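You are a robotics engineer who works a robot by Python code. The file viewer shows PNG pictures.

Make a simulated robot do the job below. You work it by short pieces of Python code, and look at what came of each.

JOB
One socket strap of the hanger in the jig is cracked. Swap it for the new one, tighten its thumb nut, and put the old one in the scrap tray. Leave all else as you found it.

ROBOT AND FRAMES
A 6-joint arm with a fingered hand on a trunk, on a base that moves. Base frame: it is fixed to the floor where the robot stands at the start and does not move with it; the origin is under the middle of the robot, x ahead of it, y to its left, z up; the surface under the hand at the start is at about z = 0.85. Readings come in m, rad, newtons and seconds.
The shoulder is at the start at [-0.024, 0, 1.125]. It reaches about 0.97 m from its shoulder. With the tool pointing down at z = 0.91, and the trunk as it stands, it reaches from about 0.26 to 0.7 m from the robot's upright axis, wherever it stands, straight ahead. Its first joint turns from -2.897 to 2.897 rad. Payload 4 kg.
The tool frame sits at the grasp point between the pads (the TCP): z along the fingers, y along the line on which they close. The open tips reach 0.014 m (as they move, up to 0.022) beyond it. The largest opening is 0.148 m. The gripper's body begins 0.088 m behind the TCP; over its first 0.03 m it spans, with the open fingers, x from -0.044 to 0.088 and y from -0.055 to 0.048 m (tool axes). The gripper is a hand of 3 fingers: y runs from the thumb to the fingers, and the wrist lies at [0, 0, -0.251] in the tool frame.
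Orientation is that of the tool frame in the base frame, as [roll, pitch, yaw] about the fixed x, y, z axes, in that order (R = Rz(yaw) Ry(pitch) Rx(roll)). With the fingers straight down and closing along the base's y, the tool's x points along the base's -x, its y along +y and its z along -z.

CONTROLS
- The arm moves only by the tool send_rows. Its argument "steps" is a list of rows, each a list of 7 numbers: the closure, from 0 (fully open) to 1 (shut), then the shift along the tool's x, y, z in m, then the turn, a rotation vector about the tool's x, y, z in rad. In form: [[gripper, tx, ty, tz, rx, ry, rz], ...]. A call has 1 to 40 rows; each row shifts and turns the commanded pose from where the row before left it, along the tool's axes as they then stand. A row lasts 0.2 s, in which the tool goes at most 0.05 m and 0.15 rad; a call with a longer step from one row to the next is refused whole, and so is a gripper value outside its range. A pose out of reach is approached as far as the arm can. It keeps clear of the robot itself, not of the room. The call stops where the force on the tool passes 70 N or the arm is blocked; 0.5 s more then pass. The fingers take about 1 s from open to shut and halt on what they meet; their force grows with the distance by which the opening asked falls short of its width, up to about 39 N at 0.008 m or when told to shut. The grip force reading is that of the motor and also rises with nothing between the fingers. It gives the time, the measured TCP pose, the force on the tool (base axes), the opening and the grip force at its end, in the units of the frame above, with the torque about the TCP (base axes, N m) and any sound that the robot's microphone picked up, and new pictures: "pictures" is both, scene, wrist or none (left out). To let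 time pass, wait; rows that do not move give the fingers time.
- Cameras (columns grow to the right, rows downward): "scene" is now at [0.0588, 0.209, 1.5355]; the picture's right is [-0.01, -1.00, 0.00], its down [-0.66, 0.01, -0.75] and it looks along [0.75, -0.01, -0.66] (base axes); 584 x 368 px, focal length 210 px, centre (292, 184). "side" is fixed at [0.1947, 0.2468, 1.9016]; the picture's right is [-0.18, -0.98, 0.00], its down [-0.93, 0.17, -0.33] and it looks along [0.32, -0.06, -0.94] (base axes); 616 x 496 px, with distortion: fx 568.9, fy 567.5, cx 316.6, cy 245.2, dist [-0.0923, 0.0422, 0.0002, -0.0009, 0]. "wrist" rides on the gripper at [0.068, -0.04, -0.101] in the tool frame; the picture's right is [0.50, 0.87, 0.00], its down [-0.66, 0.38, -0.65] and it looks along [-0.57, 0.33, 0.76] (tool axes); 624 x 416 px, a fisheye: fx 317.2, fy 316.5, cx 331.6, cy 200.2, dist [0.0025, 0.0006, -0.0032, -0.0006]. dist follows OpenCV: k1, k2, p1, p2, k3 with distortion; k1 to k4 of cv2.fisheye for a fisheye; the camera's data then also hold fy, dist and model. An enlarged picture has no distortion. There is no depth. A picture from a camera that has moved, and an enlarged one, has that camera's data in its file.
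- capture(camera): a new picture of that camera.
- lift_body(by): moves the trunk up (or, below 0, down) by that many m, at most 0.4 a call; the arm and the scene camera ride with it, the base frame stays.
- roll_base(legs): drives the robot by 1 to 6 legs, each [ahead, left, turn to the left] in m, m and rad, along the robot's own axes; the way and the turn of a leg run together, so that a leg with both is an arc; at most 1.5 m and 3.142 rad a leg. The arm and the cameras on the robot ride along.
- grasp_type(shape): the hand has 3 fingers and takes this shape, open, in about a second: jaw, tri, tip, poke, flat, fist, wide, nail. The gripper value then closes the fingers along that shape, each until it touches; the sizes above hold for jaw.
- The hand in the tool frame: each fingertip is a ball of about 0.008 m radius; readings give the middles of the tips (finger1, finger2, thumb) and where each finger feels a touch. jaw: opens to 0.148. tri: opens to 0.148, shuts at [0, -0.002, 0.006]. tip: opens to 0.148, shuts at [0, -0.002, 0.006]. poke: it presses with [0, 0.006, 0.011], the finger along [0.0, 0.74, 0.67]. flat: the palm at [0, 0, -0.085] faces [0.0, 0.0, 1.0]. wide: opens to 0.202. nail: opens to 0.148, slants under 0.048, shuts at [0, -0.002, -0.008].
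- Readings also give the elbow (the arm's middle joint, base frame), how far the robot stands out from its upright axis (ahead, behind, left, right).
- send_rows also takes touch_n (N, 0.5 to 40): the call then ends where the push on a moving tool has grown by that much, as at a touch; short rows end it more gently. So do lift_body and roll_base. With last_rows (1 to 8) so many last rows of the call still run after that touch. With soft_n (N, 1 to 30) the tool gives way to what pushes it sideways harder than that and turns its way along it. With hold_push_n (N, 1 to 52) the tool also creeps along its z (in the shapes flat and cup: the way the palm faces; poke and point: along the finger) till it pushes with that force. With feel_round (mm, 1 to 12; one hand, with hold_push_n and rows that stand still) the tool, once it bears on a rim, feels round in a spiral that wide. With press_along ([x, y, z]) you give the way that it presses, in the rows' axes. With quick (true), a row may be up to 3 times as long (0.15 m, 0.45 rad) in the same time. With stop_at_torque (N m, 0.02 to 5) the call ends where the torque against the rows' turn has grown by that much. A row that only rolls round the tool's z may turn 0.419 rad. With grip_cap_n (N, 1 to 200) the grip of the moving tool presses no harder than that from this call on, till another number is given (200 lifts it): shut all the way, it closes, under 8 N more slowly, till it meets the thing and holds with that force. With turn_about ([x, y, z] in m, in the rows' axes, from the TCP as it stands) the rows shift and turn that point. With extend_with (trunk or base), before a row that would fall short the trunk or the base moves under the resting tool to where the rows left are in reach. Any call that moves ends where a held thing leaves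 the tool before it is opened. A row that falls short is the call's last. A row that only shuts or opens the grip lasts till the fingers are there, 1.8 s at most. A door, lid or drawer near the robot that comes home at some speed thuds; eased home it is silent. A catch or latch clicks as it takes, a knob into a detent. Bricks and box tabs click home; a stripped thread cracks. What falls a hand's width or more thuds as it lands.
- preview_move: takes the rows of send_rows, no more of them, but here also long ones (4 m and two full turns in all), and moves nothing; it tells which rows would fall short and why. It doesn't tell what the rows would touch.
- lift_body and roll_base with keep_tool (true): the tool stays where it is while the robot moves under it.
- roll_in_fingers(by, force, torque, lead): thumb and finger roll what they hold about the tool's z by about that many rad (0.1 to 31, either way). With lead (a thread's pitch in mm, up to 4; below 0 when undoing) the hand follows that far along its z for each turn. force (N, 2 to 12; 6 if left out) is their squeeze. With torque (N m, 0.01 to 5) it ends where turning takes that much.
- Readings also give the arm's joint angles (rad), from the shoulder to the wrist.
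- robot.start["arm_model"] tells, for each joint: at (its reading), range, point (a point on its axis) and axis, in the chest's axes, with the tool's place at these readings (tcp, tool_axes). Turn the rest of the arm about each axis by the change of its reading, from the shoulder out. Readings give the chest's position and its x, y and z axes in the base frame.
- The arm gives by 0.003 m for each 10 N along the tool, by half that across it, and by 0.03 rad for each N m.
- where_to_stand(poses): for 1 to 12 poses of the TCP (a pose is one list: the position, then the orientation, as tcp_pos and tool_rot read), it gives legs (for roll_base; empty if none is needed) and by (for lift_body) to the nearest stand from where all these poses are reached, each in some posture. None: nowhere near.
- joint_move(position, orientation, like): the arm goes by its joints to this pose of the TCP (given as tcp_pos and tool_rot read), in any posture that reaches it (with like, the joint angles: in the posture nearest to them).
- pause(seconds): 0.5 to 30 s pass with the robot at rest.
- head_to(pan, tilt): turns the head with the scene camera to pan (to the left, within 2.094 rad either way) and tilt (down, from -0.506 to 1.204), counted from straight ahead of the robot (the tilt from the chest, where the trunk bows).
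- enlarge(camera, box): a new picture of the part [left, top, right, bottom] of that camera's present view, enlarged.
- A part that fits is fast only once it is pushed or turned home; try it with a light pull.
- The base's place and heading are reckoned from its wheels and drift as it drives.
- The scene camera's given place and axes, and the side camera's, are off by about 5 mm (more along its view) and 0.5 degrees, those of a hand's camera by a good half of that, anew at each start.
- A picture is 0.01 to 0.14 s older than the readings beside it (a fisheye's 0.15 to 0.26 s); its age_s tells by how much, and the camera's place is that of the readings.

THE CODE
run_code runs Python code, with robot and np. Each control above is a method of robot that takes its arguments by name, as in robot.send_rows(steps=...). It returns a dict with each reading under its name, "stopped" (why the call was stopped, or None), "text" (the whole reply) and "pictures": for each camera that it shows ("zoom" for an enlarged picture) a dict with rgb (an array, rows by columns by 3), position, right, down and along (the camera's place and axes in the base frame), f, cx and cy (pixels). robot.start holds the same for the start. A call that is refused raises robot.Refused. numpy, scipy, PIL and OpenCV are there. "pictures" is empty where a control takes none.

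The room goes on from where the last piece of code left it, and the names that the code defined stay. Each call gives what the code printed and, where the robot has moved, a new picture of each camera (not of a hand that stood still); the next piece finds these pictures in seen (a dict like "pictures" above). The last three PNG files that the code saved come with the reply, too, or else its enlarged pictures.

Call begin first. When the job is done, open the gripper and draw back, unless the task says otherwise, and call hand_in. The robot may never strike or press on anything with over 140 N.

Request:
begin()

```text
The code runs in /workdir/runs/start0.
time: 0.0
tcp_pos: [0.4073, -0.0583, 1.0405]
tool_rot: [-3.141, 0.001, 3.141]
wrist_force: [-0.2, 0.6, -0.3]
moment: [0.05, 0.02, 0.02]
finger_gap: 0.1481
grasp_force: 0.0
shape: jaw
fingertips: [[0.0704, 0.0406, 0.006], [-0.071, 0.042, 0.0056], [-0.0006, -0.0817, 0.0059]]
joint angles: [0.141, 0.152, 0.0, 1.957, 0.024, 0.902, -1.726]
elbow: [0.1154, -0.0126, 1.475]
trunk travel left (down, up): [-0.275, 0.042]
robot x, y, heading: [0.0032, -0.0046, -0.002]
stands out: [0.49, 0.278, 0.336, 0.26]
chest position: [-0.0537, -0.0004, 1.1289]
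chest axes: [[0.9912, 0.0, -0.1322], [0.0, 1.0, 0.0], [0.1322, 0.0, 0.9912]]
head pan, tilt: [-0.012, 0.728]
at 0 s; pictures: scene, wrist, side
```

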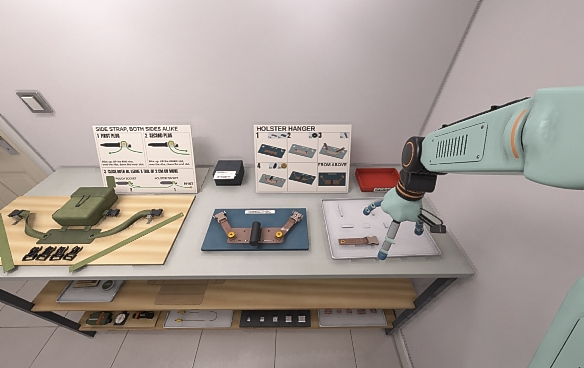

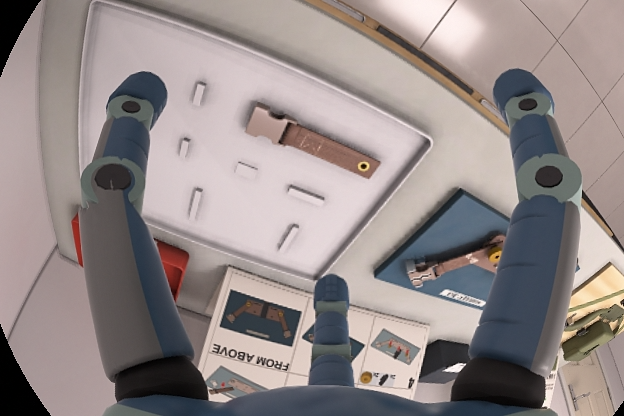

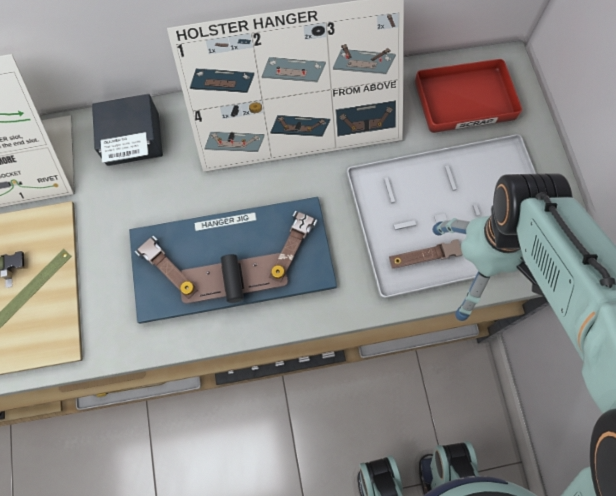

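```python
from PIL import Image
import cv2
print(robot.start.keys())
print(robot.start['arm_model'])
def sv(p,name):
    Image.fromarray(p['rgb']).save(name)
r=robot.enlarge(camera='side',box=[120,180,350,330]); sv(r['pictures']['zoom'],'a.png'); 
print({k:v for k,v in r['pictures']['zoom'].items() if k!='rgb'}, r['pictures']['zoom']['rgb'].shape)
r=robot.enlarge(camera='side',box=[160,0,420,180]); sv(r['pictures']['zoom'],'b.png')
r=robot.enlarge(camera='scene',box=[245,118,355,198]); sv(r['pictures']['zoom'],'c.png')
```

```text
dict_keys(['stopped', 'text', 'time', 'tcp_pos', 'tool_rot', 'wrist_force', 'moment', 'finger_gap', 'grasp_force', 'shape', 'fingertips', 'joint angles', 'elbow', 'trunk travel left (down, up)', 'robot x, y, heading', 'stands out', 'chest position', 'chest axes', 'head pan, tilt', 'pictures', 'arm_model'])
{'at': [0.14172, 0.15219, 0.0, 1.95669, 0.02374, 0.90164, -1.72613], 'range': [[-2.86234, 2.86234], [-1.46608, 2.05949], [0.0, 0.0], [0.03491, 2.56563], [-2.86234, 2.86234], [-2.00713, 2.00713], [-3.00197, 3.00197]], 'point': [[0.03, 0.0, -0.1675], [0.03, 0.0, 0.0], [0.0469, -0.0024, 0.111], [0.1234, -0.0133, 0.3643], [0.2367, -0.0295, 0.3403], [0.4365, -0.058, 0.2199], [0.4457, -0.058, 0.1505]], 'axis': [[0.0, 0.0, -1.0], [0.1413, 0.99, 0.0], [0.0, 0.0, 0.0], [0.1413, 0.99, 0.0], [0.8501, -0.1213, -0.5124], [0.1533, 0.988, 0.0204], [0.1323, -0.0001, -0.9912]], 'slides': [False, False, False, False, False, False, False], 'tcp': [0.4696, -0.058, -0.0286], 'tool_axes': [[-0.9912, 0.0, -0.1323], [0.0, 1.0, 0.0], [0.1323, -0.0001, -0.9912]]}
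{'position': array([0.1947, 0.2468, 1.9016]), 'right': array([-0.1823, -0.9832,  0.    ]), 'down': array([-0.9287,  0.1722, -0.3284]), 'along': array([ 0.3229, -0.0599, -0.9445]), 'f': 1507.9, 'cx': 527.1, 'cy': 223.8, 'age_s': 0.076} (500, 616, 3)
at 0 s; pictures: a.png, b.png, c.png
```

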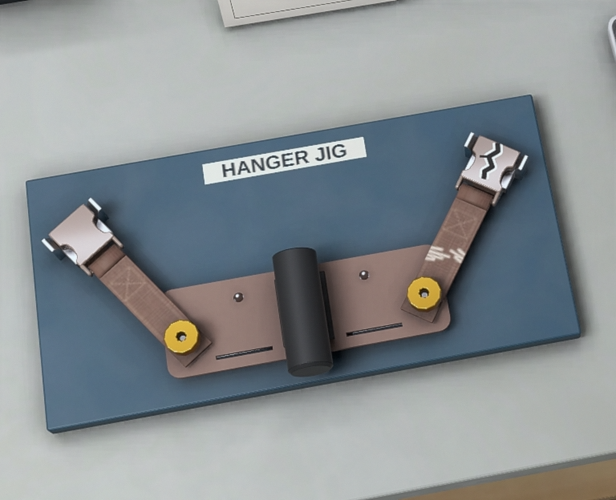

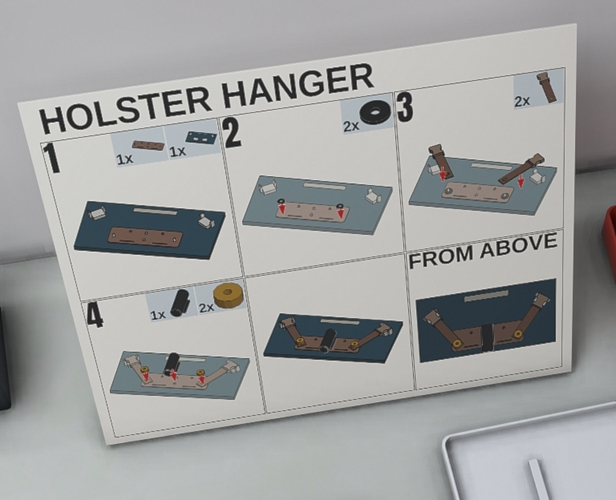

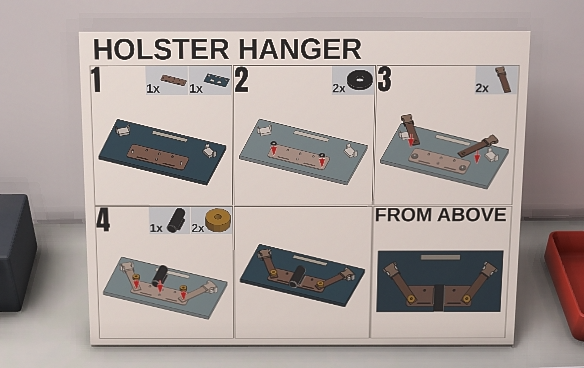

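```python
Z={}
def zoom(cam,box,name):
    r=robot.enlarge(camera=cam,box=box); p=r['pictures']['zoom']; sv(p,name); Z[name]=p
    print(name,{k:v for k,v in p.items() if k!='rgb'}, p['rgb'].shape)
    return p
zoom('side',[245,200,345,290],'a.png')
zoom('scene',[255,200,315,250],'b.png')
zoom('wrist',[230,80,400,200],'c.png')
```

```text
a.png {'position': array([0.1947, 0.2468, 1.9016]), 'right': array([-0.1823, -0.9832,  0.    ]), 'down': array([-0.9287,  0.1722, -0.3284]), 'along': array([ 0.3229, -0.0599, -0.9445]), 'f': 3151.1, 'cx': 427.9, 'cy': 251.4, 'age_s': 0.076} (500, 616, 3)
b.png {'position': array([0.0588, 0.209 , 1.5355]), 'right': array([-0.0116, -0.9999,  0.    ]), 'down': array([-0.6647,  0.0077, -0.7471]), 'along': array([ 0.747 , -0.0087, -0.6647]), 'f': 1548.6, 'cx': 343.5, 'cy': -117.8, 'age_s': 0.016} (368, 584, 3)
c.png {'position': array([ 0.3385, -0.0978,  1.1394]), 'right': array([-5.003e-01,  8.658e-01, -5.000e-04]), 'down': array([0.6546, 0.3786, 0.6542]), 'along': array([ 0.5667,  0.327 , -0.7562]), 'f': 1076.0, 'cx': 375.8, 'cy': 534.9, 'age_s': 0.204} (624, 624, 3)
at 0 s; pictures: a.png, b.png, c.png
```

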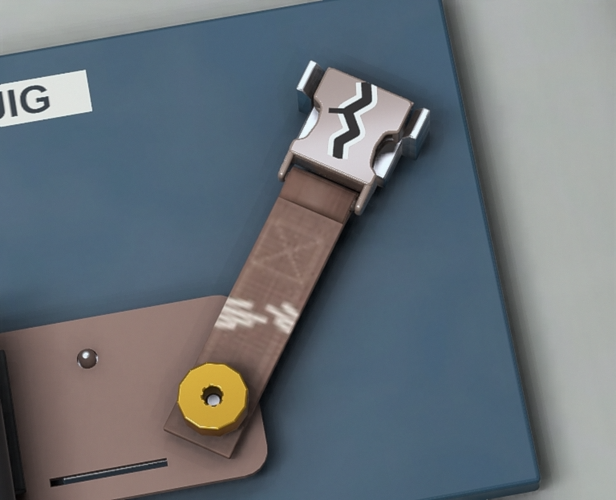

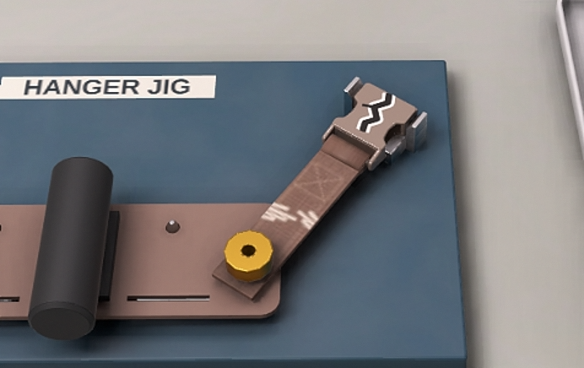

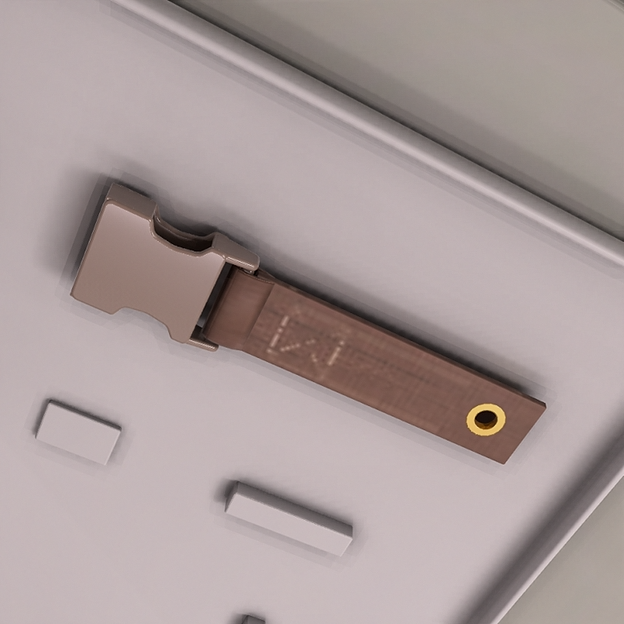

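```python
from scipy.spatial.transform import Rotation as Rot
np.set_printoptions(precision=4,suppress=True,linewidth=160)
def ray(p,u,v):
    if p.get('dist') is not None and 'model' in p:
        K=np.array([[p['f'],0,p['cx']],[0,p.get('fy',p['f']),p['cy']],[0,0,1.]])
        pt=np.array([[[u,v]]],float)
        if 'fish' in p['model']:
            x,y=cv2.fisheye.undistortPoints(pt,K,np.array(p['dist'],float))[0,0]
        else:
            x,y=cv2.undistortPoints(pt,K,np.array(p['dist'],float))[0,0]
    else:
        x=(u-p['cx'])/p['f']; y=(v-p['cy'])/p['f']
    d=np.array(p['along'])+x*np.array(p['right'])+y*np.array(p['down'])
    return np.array(p['position']),d/np.linalg.norm(d)
def onz(p,u,v,z):
    o,d=ray(p,u,v); return o+d*(z-o[2])/d[2]
def tri(*obs):
    A=np.zeros((3,3));b=np.zeros(3);rs=[]
    for p,u,v in obs:
        o,d=ray(p,u,v);M=np.eye(3)-np.outer(d,d);A+=M;b+=M@o;rs.append((o,M))
    X=np.linalg.solve(A,b)
    return X,[round(float(np.linalg.norm(M@(X-o))),4) for o,M in rs]
def proj(p,X):
    X=np.array(X)-np.array(p['position'])
    c=np.array([X@p['right'],X@p['down'],X@p['along']])
    if p.get('dist') is not None and 'model' in p:
        K=np.array([[p['f'],0,p['cx']],[0,p.get('fy',p['f']),p['cy']],[0,0,1.]])
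        if 'fish' in p['model']:
            return cv2.fisheye.projectPoints(c.reshape(1,1,3),np.zeros(3),np.zeros(3),K,np.array(p['dist'],float))[0][0,0]
        return cv2.projectPoints(c.reshape(1,1,3),np.zeros(3),np.zeros(3),K,np.array(p['dist'],float))[0][0,0]
    return np.array([p['cx']+p['f']*c[0]/c[2],p['cy']+p['f']*c[1]/c[2]])
a,b,c=Z['a.png'],Z['b.png'],Z['c.png']
print('nut',tri((a,212,397),(b,249,250)))
print('pin',tri((a,87,357),(b,172,225)))
print('sock tl',tri((a,326,67),(b,364,83)))
print('sock tr',tri((a,413,101),(b,416,107)))
print('strap end',tri((a,165,429),(b,212,275)),tri((a,231,457),(b,251,298)))
print('jig corner',tri((a,540,486),(b,466,358)))
for uv in [(486,419),(546,405),(504,464),(109,200),(72,296),(275,285),(243,350)]:
    print(uv,onz(c,*uv,0.858))
print({k:(v if k!='rgb' else v.shape) for k,v in robot.start['pictures']['wrist'].items()})
zoom('side',[380,225,480,285],'d.png')
zoom('side',[400,45,540,145],'e.png')
```

```text
nut (array([0.4991, 0.2562, 0.9055]), [0.0067, 0.0067])
pin (array([0.5259, 0.296 , 0.889 ]), [0.0063, 0.0063])
sock tl (array([0.61  , 0.1985, 0.8994]), [0.007, 0.007])
sock tr (array([0.591 , 0.1715, 0.902 ]), [0.007, 0.007])
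strap end (array([0.496 , 0.2742, 0.8895]), [0.0061, 0.0061]) (array([0.4818, 0.2543, 0.8913]), [0.0059, 0.0059])
jig corner (array([0.4549, 0.1535, 0.8816]), [0.0069, 0.0069])
(486, 419) [0.49   0.0298 0.858 ]
(546, 405) [0.4761 0.0431 0.858 ]
(504, 464) [0.5018 0.0448 0.858 ]
(109, 200) [ 0.4813 -0.0994  0.858 ]
(72, 296) [ 0.5142 -0.0983  0.858 ]
(275, 285) [ 0.4815 -0.0489  0.858 ]
(243, 350) [ 0.5057 -0.0476  0.858 ]
{'position': array([ 0.3385, -0.0978,  1.1394]), 'right': array([-0.5003,  0.8658, -0.0005]), 'down': array([0.6546, 0.3786, 0.6542]), 'along': array([ 0.5667,  0.327 , -0.7562]), 'f': 317.2, 'cx': 331.6, 'cy': 200.2, 'fy': 316.5, 'dist': array([ 0.0025,  0.0006, -0.0032, -0.0006]), 'model': 'fisheye', 'age_s': 0.204, 'rgb': (416, 624, 3)}
d.png {'position': array([0.1947, 0.2468, 1.9016]), 'right': array([-0.1823, -0.9832,  0.    ]), 'down': array([-0.9287,  0.1722, -0.3284]), 'along': array([ 0.3229, -0.0599, -0.9445]), 'f': 3456.6, 'cx': -385.8, 'cy': 190.0, 'age_s': 0.076} (500, 616, 3)
e.png {'position': array([0.1947, 0.2468, 1.9016]), 'right': array([-0.1823, -0.9832,  0.    ]), 'down': array([-0.9287,  0.1722, -0.3284]), 'along': array([ 0.3229, -0.0599, -0.9445]), 'f': 2413.1, 'cx': -356.0, 'cy': 900.5, 'age_s': 0.076} (500, 616, 3)
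at 0 s; pictures: d.png, e.png
```

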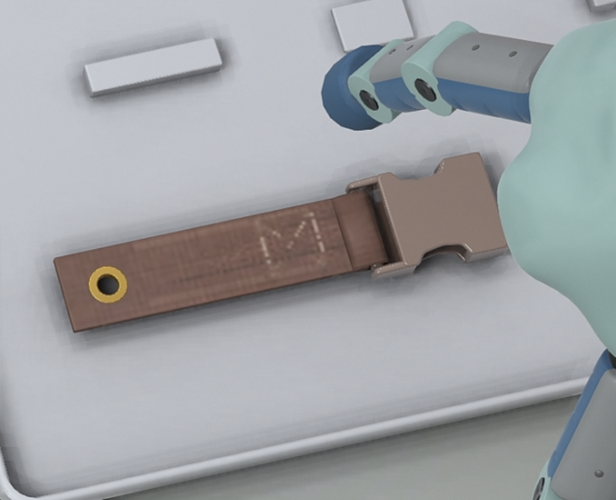

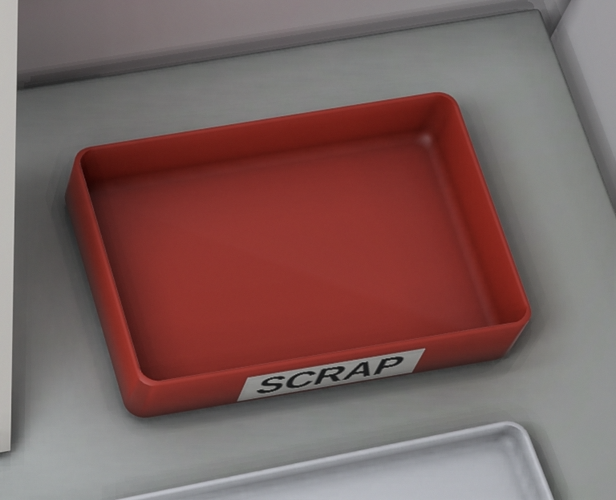

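```python
S={'r':robot.start,'g':0.0}
def upd(r):
    S['r']=r; return r
def pose(r=None):
    r=r or S['r']
    return np.array(r['tcp_pos'],float),Rot.from_euler('xyz',r['tool_rot']).as_matrix()
def show(r=None,full=False):
    r=r or S['r']
    if full: print(r['text']); return
    print('t',r['time'],'stop',r['stopped'],'pos',r['tcp_pos'],'rot',r['tool_rot'],'F',r['wrist_force'],'M',r['moment'],'gap',r['finger_gap'],'gf',r['grasp_force'])
def rows(steps,**k):
    steps=[[float(x) for x in s] for s in steps]
    r=upd(robot.send_rows(steps=steps,**k)); S['g']=steps[-1][0]; return r
def grip(g,n=1,**k):
    return rows([[g,0,0,0,0,0,0]]*n,**k)
for sh in ['tip','nail']:
    r=upd(robot.grasp_type(shape=sh)); print(r['text'])
    for g in [0.4,0.6,0.7,0.8,0.9,1.0]:
        r=grip(g); print(sh,g,r['finger_gap'],r['grasp_force'],r['fingertips'])
    r=grip(0.75,pictures='wrist'); sv(r['pictures']['wrist'],sh+'.png')
    print(r['text'])
```

```text
time: 0.9
tcp_pos: [0.4073, -0.0583, 1.0405]
tool_rot: [-3.141, 0.001, 3.141]
wrist_force: [-0.5, -0.4, 0.8]
moment: [-0.02, 0.01, 0.02]
finger_gap: 0.1481
grasp_force: 0.0
shape: tip
fingertips: [[0.0704, 0.0406, 0.006], [-0.071, 0.042, 0.0056], [-0.0006, -0.0817, 0.0059]]
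joint angles: [0.141, 0.152, 0.0, 1.957, 0.024, 0.902, -1.726]
elbow: [0.1154, -0.0126, 1.475]
trunk travel left (down, up): [-0.275, 0.042]
robot x, y, heading: [0.0032, -0.0046, -0.002]
stands out: [0.49, 0.278, 0.336, 0.26]
chest position: [-0.0537, -0.0004, 1.1289]
chest axes: [[0.9912, 0.0, -0.1322], [0.0, 1.0, 0.0], [0.1322, 0.0, 0.9912]]
head pan, tilt: [-0.012, 0.728]
tip 0.4 0.0884 0.1 [[0.045, 0.0261, 0.0059], [-0.0454, 0.0261, 0.0063], [0.0003, -0.0525, 0.0055]]
tip 0.6 0.0578 0.1 [[0.0321, 0.0182, 0.0059], [-0.0322, 0.0182, 0.0066], [-0.0001, -0.0375, 0.006]]
tip 0.7 0.0436 0.0 [[0.0252, 0.0143, 0.0055], [-0.0257, 0.0142, 0.0064], [-0.0005, -0.0293, 0.006]]
tip 0.8 0.0259 0.0 [[0.0141, 0.0082, 0.0039], [-0.0142, 0.0074, 0.0045], [-0.0001, -0.019, 0.0044]]
tip 0.9 0.0152 0.0 [[0.0104, 0.005, 0.0034], [-0.0095, 0.0052, 0.0045], [-0.0002, -0.013, 0.0051]]
tip 1.0 0.0 39.3 [[0.0054, 0.0033, 0.0052], [-0.0048, 0.0029, 0.0062], [0.0001, -0.0047, 0.0058]]
time: 9.6
tcp_pos: [0.4073, -0.0583, 1.0405]
tool_rot: [-3.141, 0.001, 3.141]
wrist_force: [0.6, 0.1, -0.3]
mean force: [-0.12, -0.08, 0.04]
moment: [0.02, -0.01, 0.02]
finger_gap: 0.0369
grasp_force: 0.1
shape: tip
fingertips: [[0.0223, 0.0131, 0.006], [-0.0235, 0.014, 0.0055], [-0.0002, -0.0259, 0.0054]]
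joint angles: [0.141, 0.152, 0.0, 1.957, 0.024, 0.902, -1.726]
elbow: [0.1154, -0.0126, 1.475]
joints allow a turn about the tool's z of: [4.712, -1.222]
trunk travel left (down, up): [-0.275, 0.042]
robot x, y, heading: [0.0032, -0.0046, -0.002]
stands out: [0.47, 0.278, 0.336, 0.26]
chest position: [-0.0537, -0.0004, 1.1289]
chest axes: [[0.9912, 0.0, -0.1322], [0.0, 1.0, 0.0], [0.1322, 0.0, 0.9912]]
head pan, tilt: [-0.012, 0.728]
time: 10.5
tcp_pos: [0.4073, -0.0583, 1.0405]
tool_rot: [-3.141, 0.001, 3.141]
wrist_force: [0.3, -0.1, -0.6]
moment: [0.02, -0.01, -0.01]
finger_gap: 0.14
grasp_force: 0.1
shape: nail
fingertips: [[0.0697, 0.0414, 0.006], [-0.0706, 0.0413, 0.0055], [-0.0005, -0.0819, 0.0062]]
joint angles: [0.141, 0.152, 0.0, 1.957, 0.024, 0.902, -1.726]
elbow: [0.1154, -0.0126, 1.475]
trunk travel left (down, up): [-0.275, 0.042]
robot x, y, heading: [0.0032, -0.0046, -0.002]
stands out: [0.489, 0.278, 0.336, 0.26]
chest position: [-0.0537, -0.0004, 1.1289]
chest axes: [[0.9912, 0.0, -0.1322], [0.0, 1.0, 0.0], [0.1322, 0.0, 0.9912]]
head pan, tilt: [-0.012, 0.728]
nail 0.4 0.0894 0.1 [[0.0445, 0.0253, 0.0064], [-0.0453, 0.0252, 0.0059], [-0.0002, -0.0526, 0.0058]]
nail 0.6 0.0549 0.0 [[0.0274, 0.0162, -0.0031], [-0.0271, 0.0163, -0.0033], [-0.0008, -0.034, -0.0019]]
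nail 0.7 0.0427 0.0 [[0.0256, 0.0144, -0.0082], [-0.0261, 0.0148, -0.0079], [-0.0005, -0.0295, -0.0074]]
nail 0.8 0.0269 0.2 [[0.0175, 0.0102, -0.0094], [-0.0183, 0.0097, -0.009], [-0.0005, -0.0221, -0.0081]]
nail 0.9 0.0136 0.0 [[0.0128, 0.007, -0.0078], [-0.0126, 0.0084, -0.0093], [-0.0003, -0.0157, -0.0084]]
nail 1.0 0.0 38.8 [[0.0062, 0.0035, -0.0088], [-0.0058, 0.0037, -0.0085], [-0.0002, -0.0051, -0.0095]]
time: 20.1
tcp_pos: [0.4073, -0.0583, 1.0405]
tool_rot: [-3.141, 0.001, 3.141]
wrist_force: [0.9, -0.1, 0.5]
mean force: [0.05, 0.23, 0.03]
moment: [0.02, 0.0, 0.0]
finger_gap: 0.0357
grasp_force: 0.1
shape: nail
fingertips: [[0.0232, 0.013, -0.0085], [-0.0227, 0.0135, -0.0088], [0.0, -0.0271, -0.0078]]
joint angles: [0.141, 0.152, 0.0, 1.957, 0.024, 0.902, -1.726]
elbow: [0.1154, -0.0126, 1.475]
joints allow a turn about the tool's z of: [4.712, -1.222]
trunk travel left (down, up): [-0.275, 0.042]
robot x, y, heading: [0.0032, -0.0046, -0.002]
stands out: [0.479, 0.278, 0.336, 0.26]
chest position: [-0.0537, -0.0004, 1.1289]
chest axes: [[0.9912, 0.0, -0.1322], [0.0, 1.0, 0.0], [0.1322, 0.0, 0.9912]]
head pan, tilt: [-0.012, 0.728]
at 20 s; pictures: scene, wrist, side, tip.png, nail.png
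```

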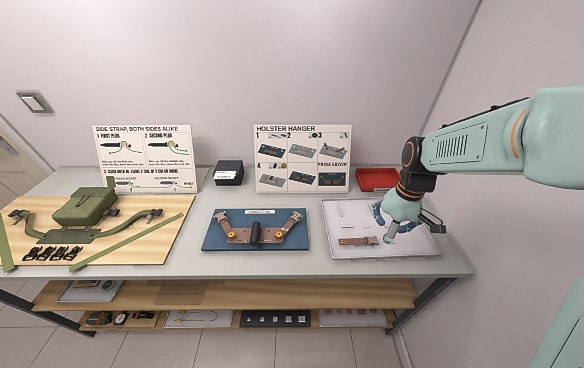

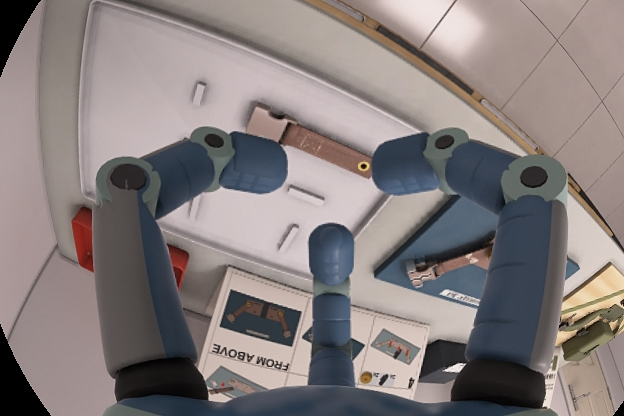

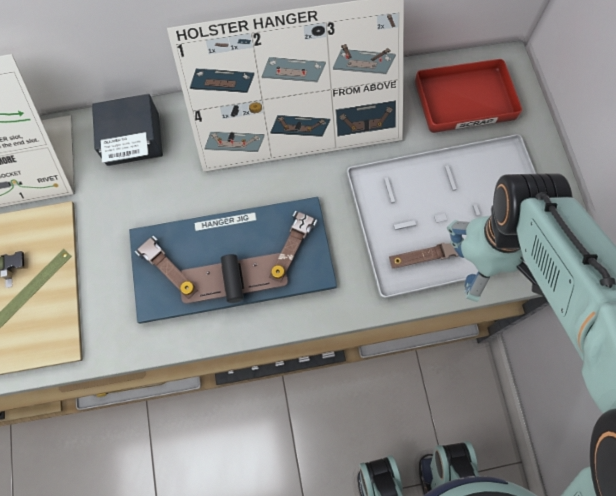

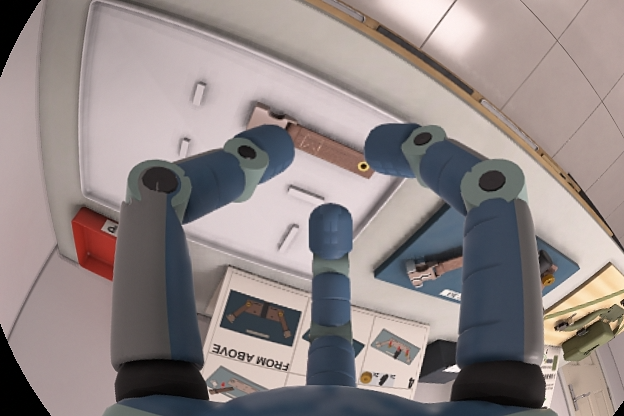

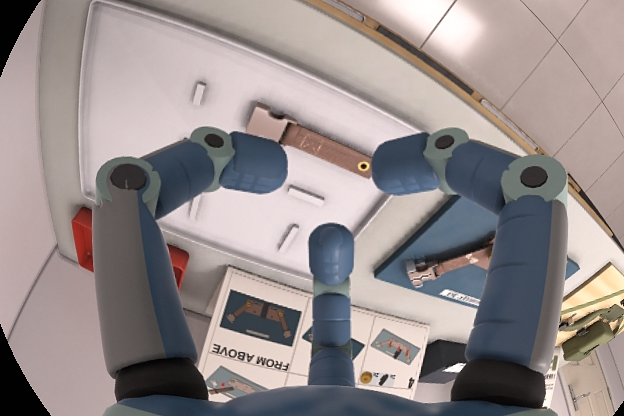

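```python
R0=np.array([[-1,0,0],[0,1,0],[0,0,-1.]])
def Rdown(yaw):  # yaw: turn about base z from the default
    return Rot.from_euler('z',yaw).as_matrix()@R0
def plan(p1,R1,g=None,step=0.03,rstep=0.12,p0=None,Ra=None,nmin=1):
    if p0 is None: p0,Ra=pose()
    if g is None: g=S['g']
    p1=np.array(p1,float)
    rv=Rot.from_matrix(Ra.T@R1).as_rotvec()
    n=int(max(nmin,np.ceil(np.linalg.norm(p1-p0)/step),np.ceil(np.linalg.norm(rv)/rstep)))
    out=[];R=Ra.copy();dp=(p1-p0)/n;dR=Rot.from_rotvec(rv/n).as_matrix()
    for i in range(n):
        out.append([g,*(R.T@dp),*(rv/n)]);R=R@dR
    return out
def goto(p1,R1=None,g=None,step=0.03,rstep=0.12,verbose=True,**k):
    if R1 is None: R1=pose()[1]
    st=plan(p1,R1,g,step,rstep)
    for i in range(0,len(st),40):
        r=rows(st[i:i+40],**k)
        if r['stopped']: break
    if verbose: show(r)
    return r
def cap(cam,name=None):
    p=robot.capture(camera=cam)['pictures'][cam]
    if name: sv(p,name); Z[name]=p
    return p
r=upd(robot.grasp_type(shape='tip')); S['g']=0
r=goto([0.47,0.24,1.02],Rdown(0),g=0)
print(r['text'])
```

```text
t 23.6 stop None pos [0.4716, 0.2395, 1.0176] rot [-3.139, -0.001, 3.141] F [-0.4, 0.5, 0.1] M [0.0, -0.02, -0.01] gap 0.1474 gf 0.1
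time: 23.6
tcp_pos: [0.4716, 0.2395, 1.0176]
tool_rot: [-3.139, -0.001, 3.141]
wrist_force: [-0.4, 0.5, 0.1]
moment: [0.0, -0.02, -0.01]
finger_gap: 0.1474
grasp_force: 0.1
shape: tip
fingertips: [[0.0706, 0.0393, 0.0067], [-0.0711, 0.0411, 0.0057], [-0.0002, -0.0824, 0.0055]]
joint angles: [-0.471, 0.463, 0.0, 1.543, -0.073, 1.021, -1.065]
elbow: [0.1946, 0.0909, 1.4145]
joints allow a turn about the tool's z of: [4.014, -1.92]
trunk travel left (down, up): [-0.275, 0.042]
robot x, y, heading: [0.0032, -0.0046, -0.002]
stands out: [0.554, 0.278, 0.336, 0.26]
chest position: [-0.0536, -0.0004, 1.1289]
chest axes: [[0.9912, 0.0, -0.1323], [0.0, 1.0, 0.0], [0.1323, 0.0, 0.9912]]
head pan, tilt: [-0.012, 0.728]
at 24 s; pictures: scene, wrist, side
```

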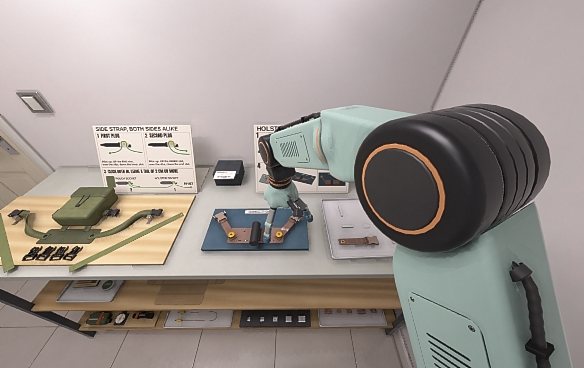

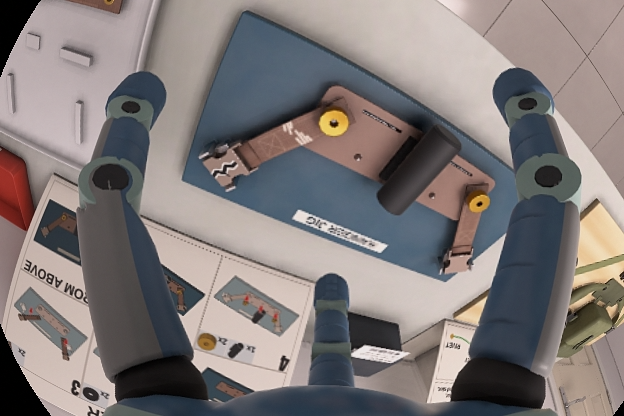

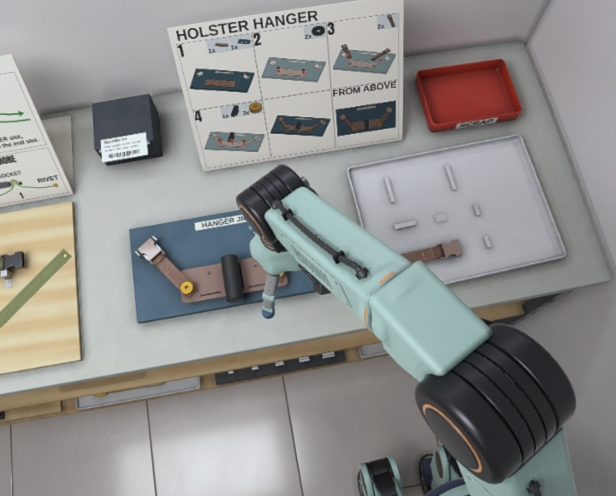

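```python
def zat(X,half,name,cam='wrist'):
    p=cap(cam); u,v=proj(p,X); H,W=p['rgb'].shape[:2]
    box=[max(0,u-half),max(0,v-half),min(W,u+half),min(H,v+half)]
    q=robot.enlarge(camera=cam,box=[int(round(x)) for x in box])['pictures']['zoom']
    sv(q,name); Z[name]=q; q['tcp']=pose(); return q
nut0=np.array([0.5,0.25,0.885])
goto([0.5,0.25,0.96],Rdown(0)); show(grip(0,2))
zat(nut0,60,'n1.png')
goto([0.5,0.25,0.96],Rdown(-np.pi*2/3)); show(grip(0,2))
zat(nut0,60,'n2.png')
goto([0.5,0.25,0.96],Rdown(np.pi/2)); show(grip(0,2))
zat(nut0,60,'n3.png')
```

```text
t 24.6 stop None pos [0.4994, 0.2498, 0.9593] rot [-3.141, -0.001, 3.141] F [-0.8, 0.2, 0.5] M [0.0, 0.0, -0.01] gap 0.1474 gf 0.1
t 25.0 stop None pos [0.4992, 0.2498, 0.9595] rot [-3.141, 0.001, 3.141] F [-0.4, -0.3, -0.5] M [0.02, -0.06, 0.01] gap 0.1474 gf 0.1
t 29.1 stop None pos [0.4981, 0.2502, 0.9604] rot [3.141, -0.002, 1.051] F [-1.0, -0.5, 0.1] M [-0.03, -0.02, 0.03] gap 0.1474 gf 0.0
t 29.6 stop None pos [0.4982, 0.2505, 0.9604] rot [3.141, -0.002, 1.053] F [0.2, 0.1, 0.1] M [0.0, 0.0, 0.0] gap 0.1474 gf 0.0
t 33.4 stop None pos [0.5024, 0.2482, 0.9604] rot [-3.139, 0.012, -0.968] F [0.7, -0.4, 0.3] M [0.0, -0.01, 0.02] gap 0.1474 gf 0.0
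t 33.8 stop None pos [0.5021, 0.2483, 0.9603] rot [-3.139, 0.014, -0.964] F [-1.1, 0.5, -0.9] M [0.0, 0.0, -0.03] gap 0.1474 gf 0.0
at 34 s; pictures: scene, wrist, side, n1.png, n2.png, n3.png
```

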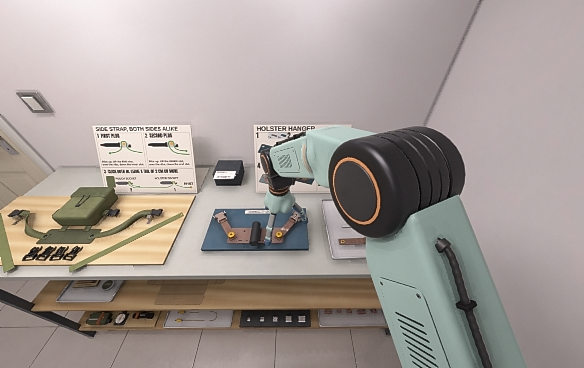

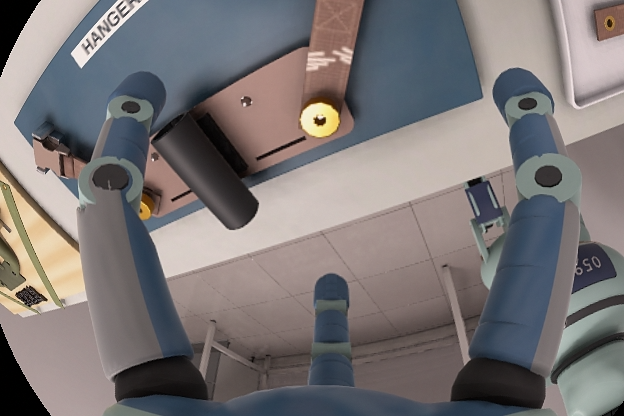

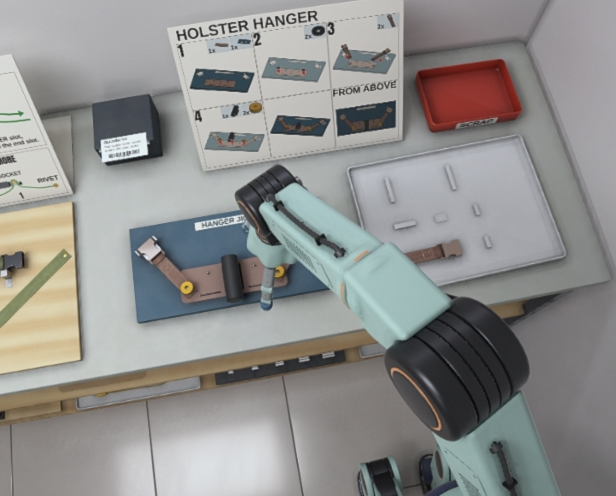

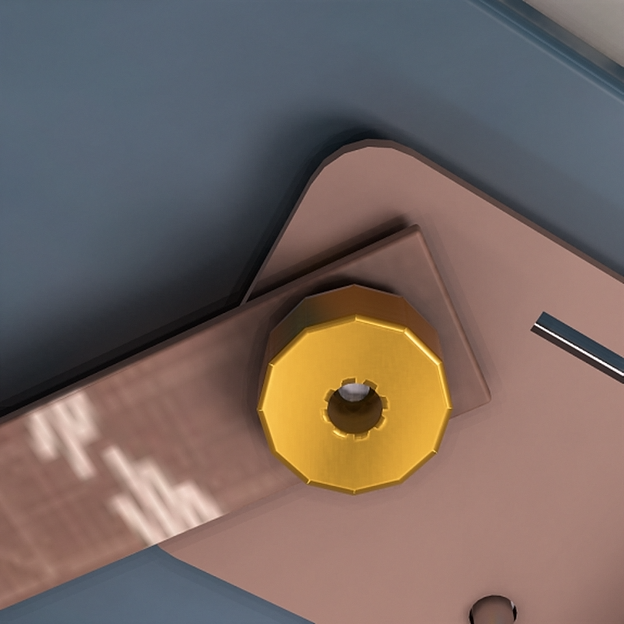

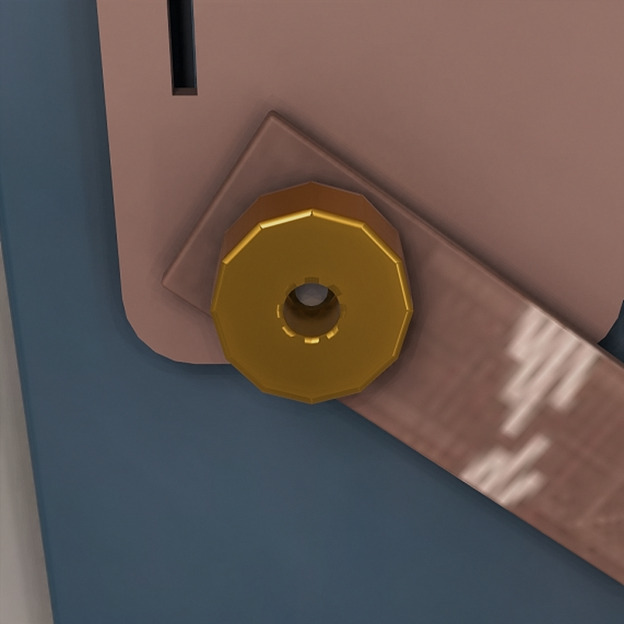

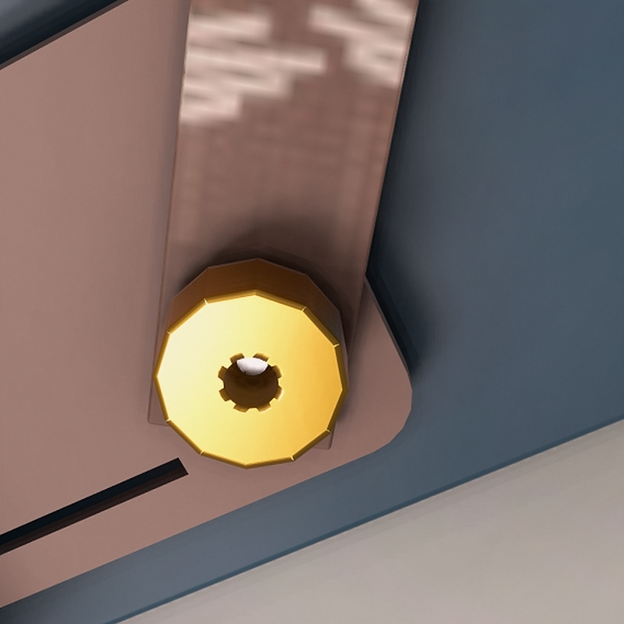

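```python
print(S['r']['text'])
n1,n2,n3=Z['n1.png'],Z['n2.png'],Z['n3.png']
X,res=tri((n1,355,407),(n2,311.5,309),(n3,250,382)); print('nut top',X,res)
NUT=X
print('strap corner A',tri((n1,418,226),(n2,162,282),(n3,331,449)))
print('strap corner B',tri((n1,492,400),(n2,272,112),(n3,148,422)))
for p,l,r_ in [(n1,(258,411),(452,411)),(n2,(210,311),(413,310)),(n3,(154,374),(345,389))]:
    print(np.linalg.norm(onz(p,*l,X[2])-onz(p,*r_,X[2])))
    print(p['position'],p['tcp'][0])
```

```text
time: 33.8
tcp_pos: [0.5021, 0.2483, 0.9603]
tool_rot: [-3.139, 0.014, -0.964]
wrist_force: [-1.1, 0.5, -0.9]
mean force: [0.12, -0.06, 0.29]
moment: [0.0, 0.0, -0.03]
finger_gap: 0.1474
grasp_force: 0.0
shape: tip
fingertips: [[0.0706, 0.0393, 0.0067], [-0.0711, 0.0411, 0.0057], [-0.0002, -0.0824, 0.0055]]
joint angles: [-0.449, 0.609, 0.0, 1.456, -0.054, 0.958, 3.011]
elbow: [0.232, 0.1064, 1.3763]
joints allow a turn about the tool's z of: [0.0, -5.934]
trunk travel left (down, up): [-0.275, 0.042]
robot x, y, heading: [0.0032, -0.0046, -0.002]
stands out: [0.602, 0.278, 0.336, 0.26]
chest position: [-0.0536, -0.0004, 1.1289]
chest axes: [[0.9912, 0.0, -0.1323], [0.0, 1.0, 0.0], [0.1323, 0.0, 0.9912]]
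head pan, tilt: [-0.012, 0.728]
nut top [0.501  0.2573 0.8947] [0.0008, 0.001, 0.0004]
strap corner A (array([0.4822, 0.2551, 0.882 ]), [0.0008, 0.0009, 0.0001])
strap corner B (array([0.4963, 0.2757, 0.8824]), [0.0009, 0.001, 0.0002])
0.023790922666203952
[0.4326 0.2115 1.0596] [0.4992 0.2498 0.9595]
0.02393290844972877
[0.4987 0.3295 1.0609] [0.4982 0.2505 0.9604]
0.023420425416283395
[0.5744 0.2144 1.0604] [0.5021 0.2483 0.9603]
at 34 s; pictures: none, as the robot has not moved
```

```python
def yaw_now():
    j=S['r']['joint angles']
    R=pose()[1]; y=np.arctan2((R@R0.T)[1,0],(R@R0.T)[0,0])
    est=-j[0]-(j[6]+1.585)
    return y+2*np.pi*np.round((est-y)/(2*np.pi))
def go(p1,yaw=None,g=None,step=0.03,rstep=0.14,settle=2,tilt=None,**k):
    y0=yaw_now()
    if yaw is None: yaw=y0
    p0,Ra=pose(); p1=np.array(p1,float)
    n=int(np.ceil(max(abs(yaw-y0),1e-6)/2.5)); st=[]
    for i in range(n):
        pb=p0+(p1-p0)/(n-i); Rb=Rdown(y0+(yaw-y0)*(i+1)/n)
        if tilt is not None and i==n-1: Rb=Rot.from_rotvec(tilt).as_matrix()@Rb
        st+=plan(pb,Rb,g,step,rstep,p0=p0,Ra=Ra); p0,Ra=pb,Rb
    st+=[[st[-1][0],0,0,0,0,0,0]]*settle
    for i in range(0,len(st),40):
        r=rows(st[i:i+40],**k)
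        if r['stopped']: break
    show(r); return r
print(yaw_now())
sk=np.array([0.585,0.195,0.885])
go([0.56,0.21,0.97],-4.0); zat(sk,75,'s1.png')
go([0.58,0.195,0.97],-2.1); zat(sk,75,'s2.png')
go([0.58,0.195,0.97],0); zat(sk,75,'s3.png')
```

```text
-4.105592653589793
t 35.0 stop None pos [0.5591, 0.2095, 0.9698] rot [3.138, 0.003, -0.857] F [0.4, 0.5, 0.5] M [-0.02, -0.03, 0.02] gap 0.1474 gf 0.0
t 38.2 stop None pos [0.5799, 0.1958, 0.9697] rot [3.138, 0.001, 1.04] F [0.7, -0.5, 0.0] M [-0.03, -0.03, 0.0] gap 0.1474 gf 0.0
t 42.0 stop None pos [0.5788, 0.1953, 0.9696] rot [3.136, -0.001, 3.141] F [0.3, 0.2, -0.8] M [0.0, 0.0, -0.01] gap 0.1474 gf 0.0
at 42 s; pictures: scene, wrist, side, s1.png, s2.png, s3.png
```

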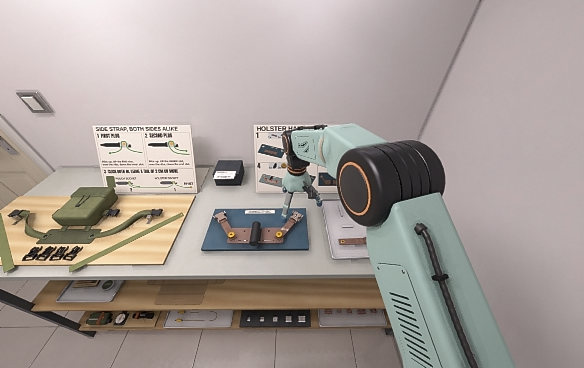

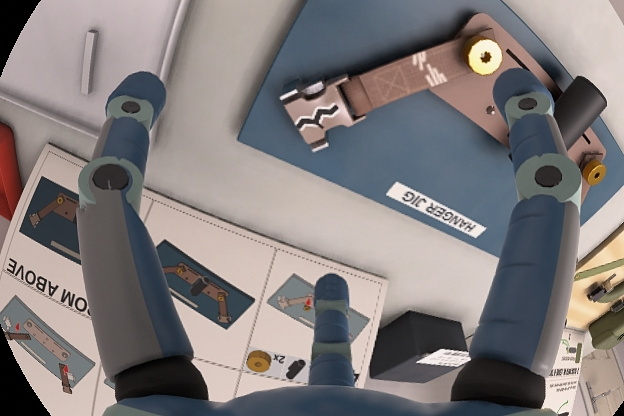

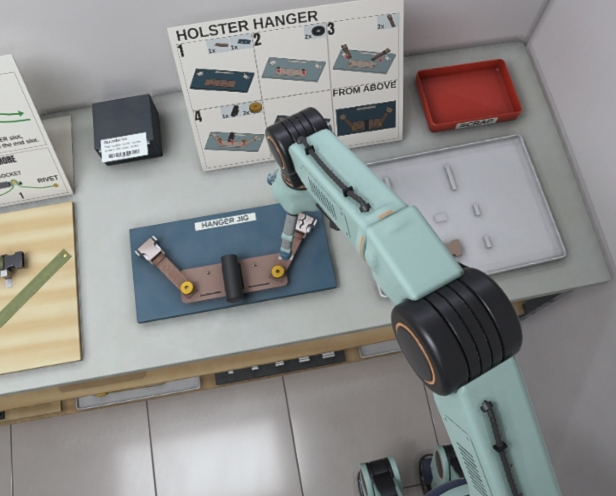

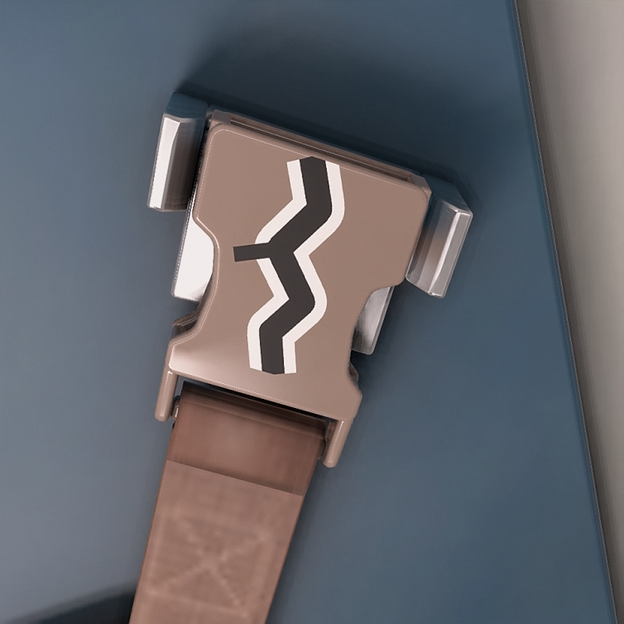

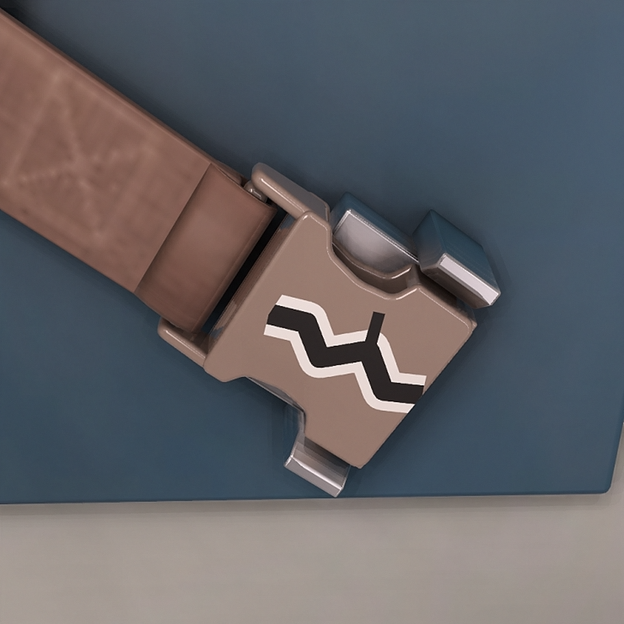

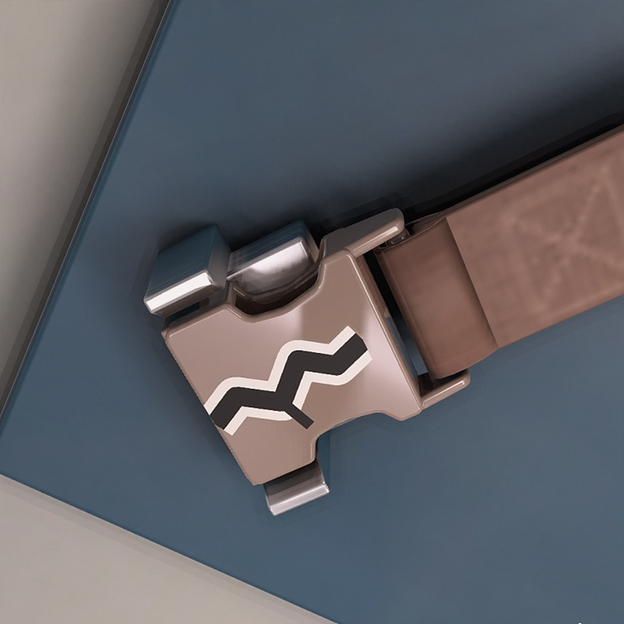

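```python
s1,s2,s3=Z['s1.png'],Z['s2.png'],Z['s3.png']
print('branch',tri((s1,234,254),(s2,378,313),(s3,310,426)))
print('far L',tri((s1,212,126),(s2,476,322),(s3,257,485)))
print('far R',tri((s1,430,192),(s2,358,468),(s3,164,331)))
print('loop L',tri((s1,167,460),(s2,211,163),(s3,497,347)))
print('loop R',tri((s1,304,495),(s2,134,291),(s3,445,216)))
print('post L far',tri((s1,164,114),(s2,499,293),(s3,274,515)))
print('post L near',tri((s1,149,207),(s2,445,254),(s3,329,490)))
print('post R far',tri((s1,472,213),(s2,337,497),(s3,144,301)))
print('post R near',tri((s1,444,296),(s2,286,466),(s3,207,271)))
# side view from the robot's right-front (camera looking toward +x+y)
go([0.47,0.15,0.935],0.35)
zat([0.51,0.25,0.88],45,'p1.png'); zat([0.575,0.2,0.88],50,'p2.png')
```

```text
branch (array([0.5967, 0.2018, 0.889 ]), [0.0004, 0.0007, 0.0009])
far L (array([0.6128, 0.1994, 0.8876]), [0.0003, 0.0005, 0.0008])
far R (array([0.5946, 0.1724, 0.8869]), [0.0004, 0.0005, 0.0007])
loop L (array([0.5701, 0.2237, 0.8846]), [0.0007, 0.0003, 0.0009])
loop R (array([0.5564, 0.2038, 0.8839]), [0.0005, 0.0002, 0.0007])
post L far (array([0.6161, 0.2049, 0.8889]), [0.0005, 0.0008, 0.0009])
post L near (array([0.6065, 0.2112, 0.8889]), [0.0005, 0.0005, 0.0008])
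post R far (array([0.5906, 0.1674, 0.8888]), [0.0004, 0.0004, 0.0008])
post R near (array([0.5812, 0.174 , 0.889 ]), [0.0003, 0.0003, 0.0005])
t 43.8 stop None pos [0.471, 0.1491, 0.9375] rot [-3.141, 0.0, -2.792] F [0.3, 0.2, -0.1] M [0.0, 0.01, 0.0] gap 0.1474 gf 0.1
at 44 s; pictures: scene, wrist, side, p1.png, p2.png
```

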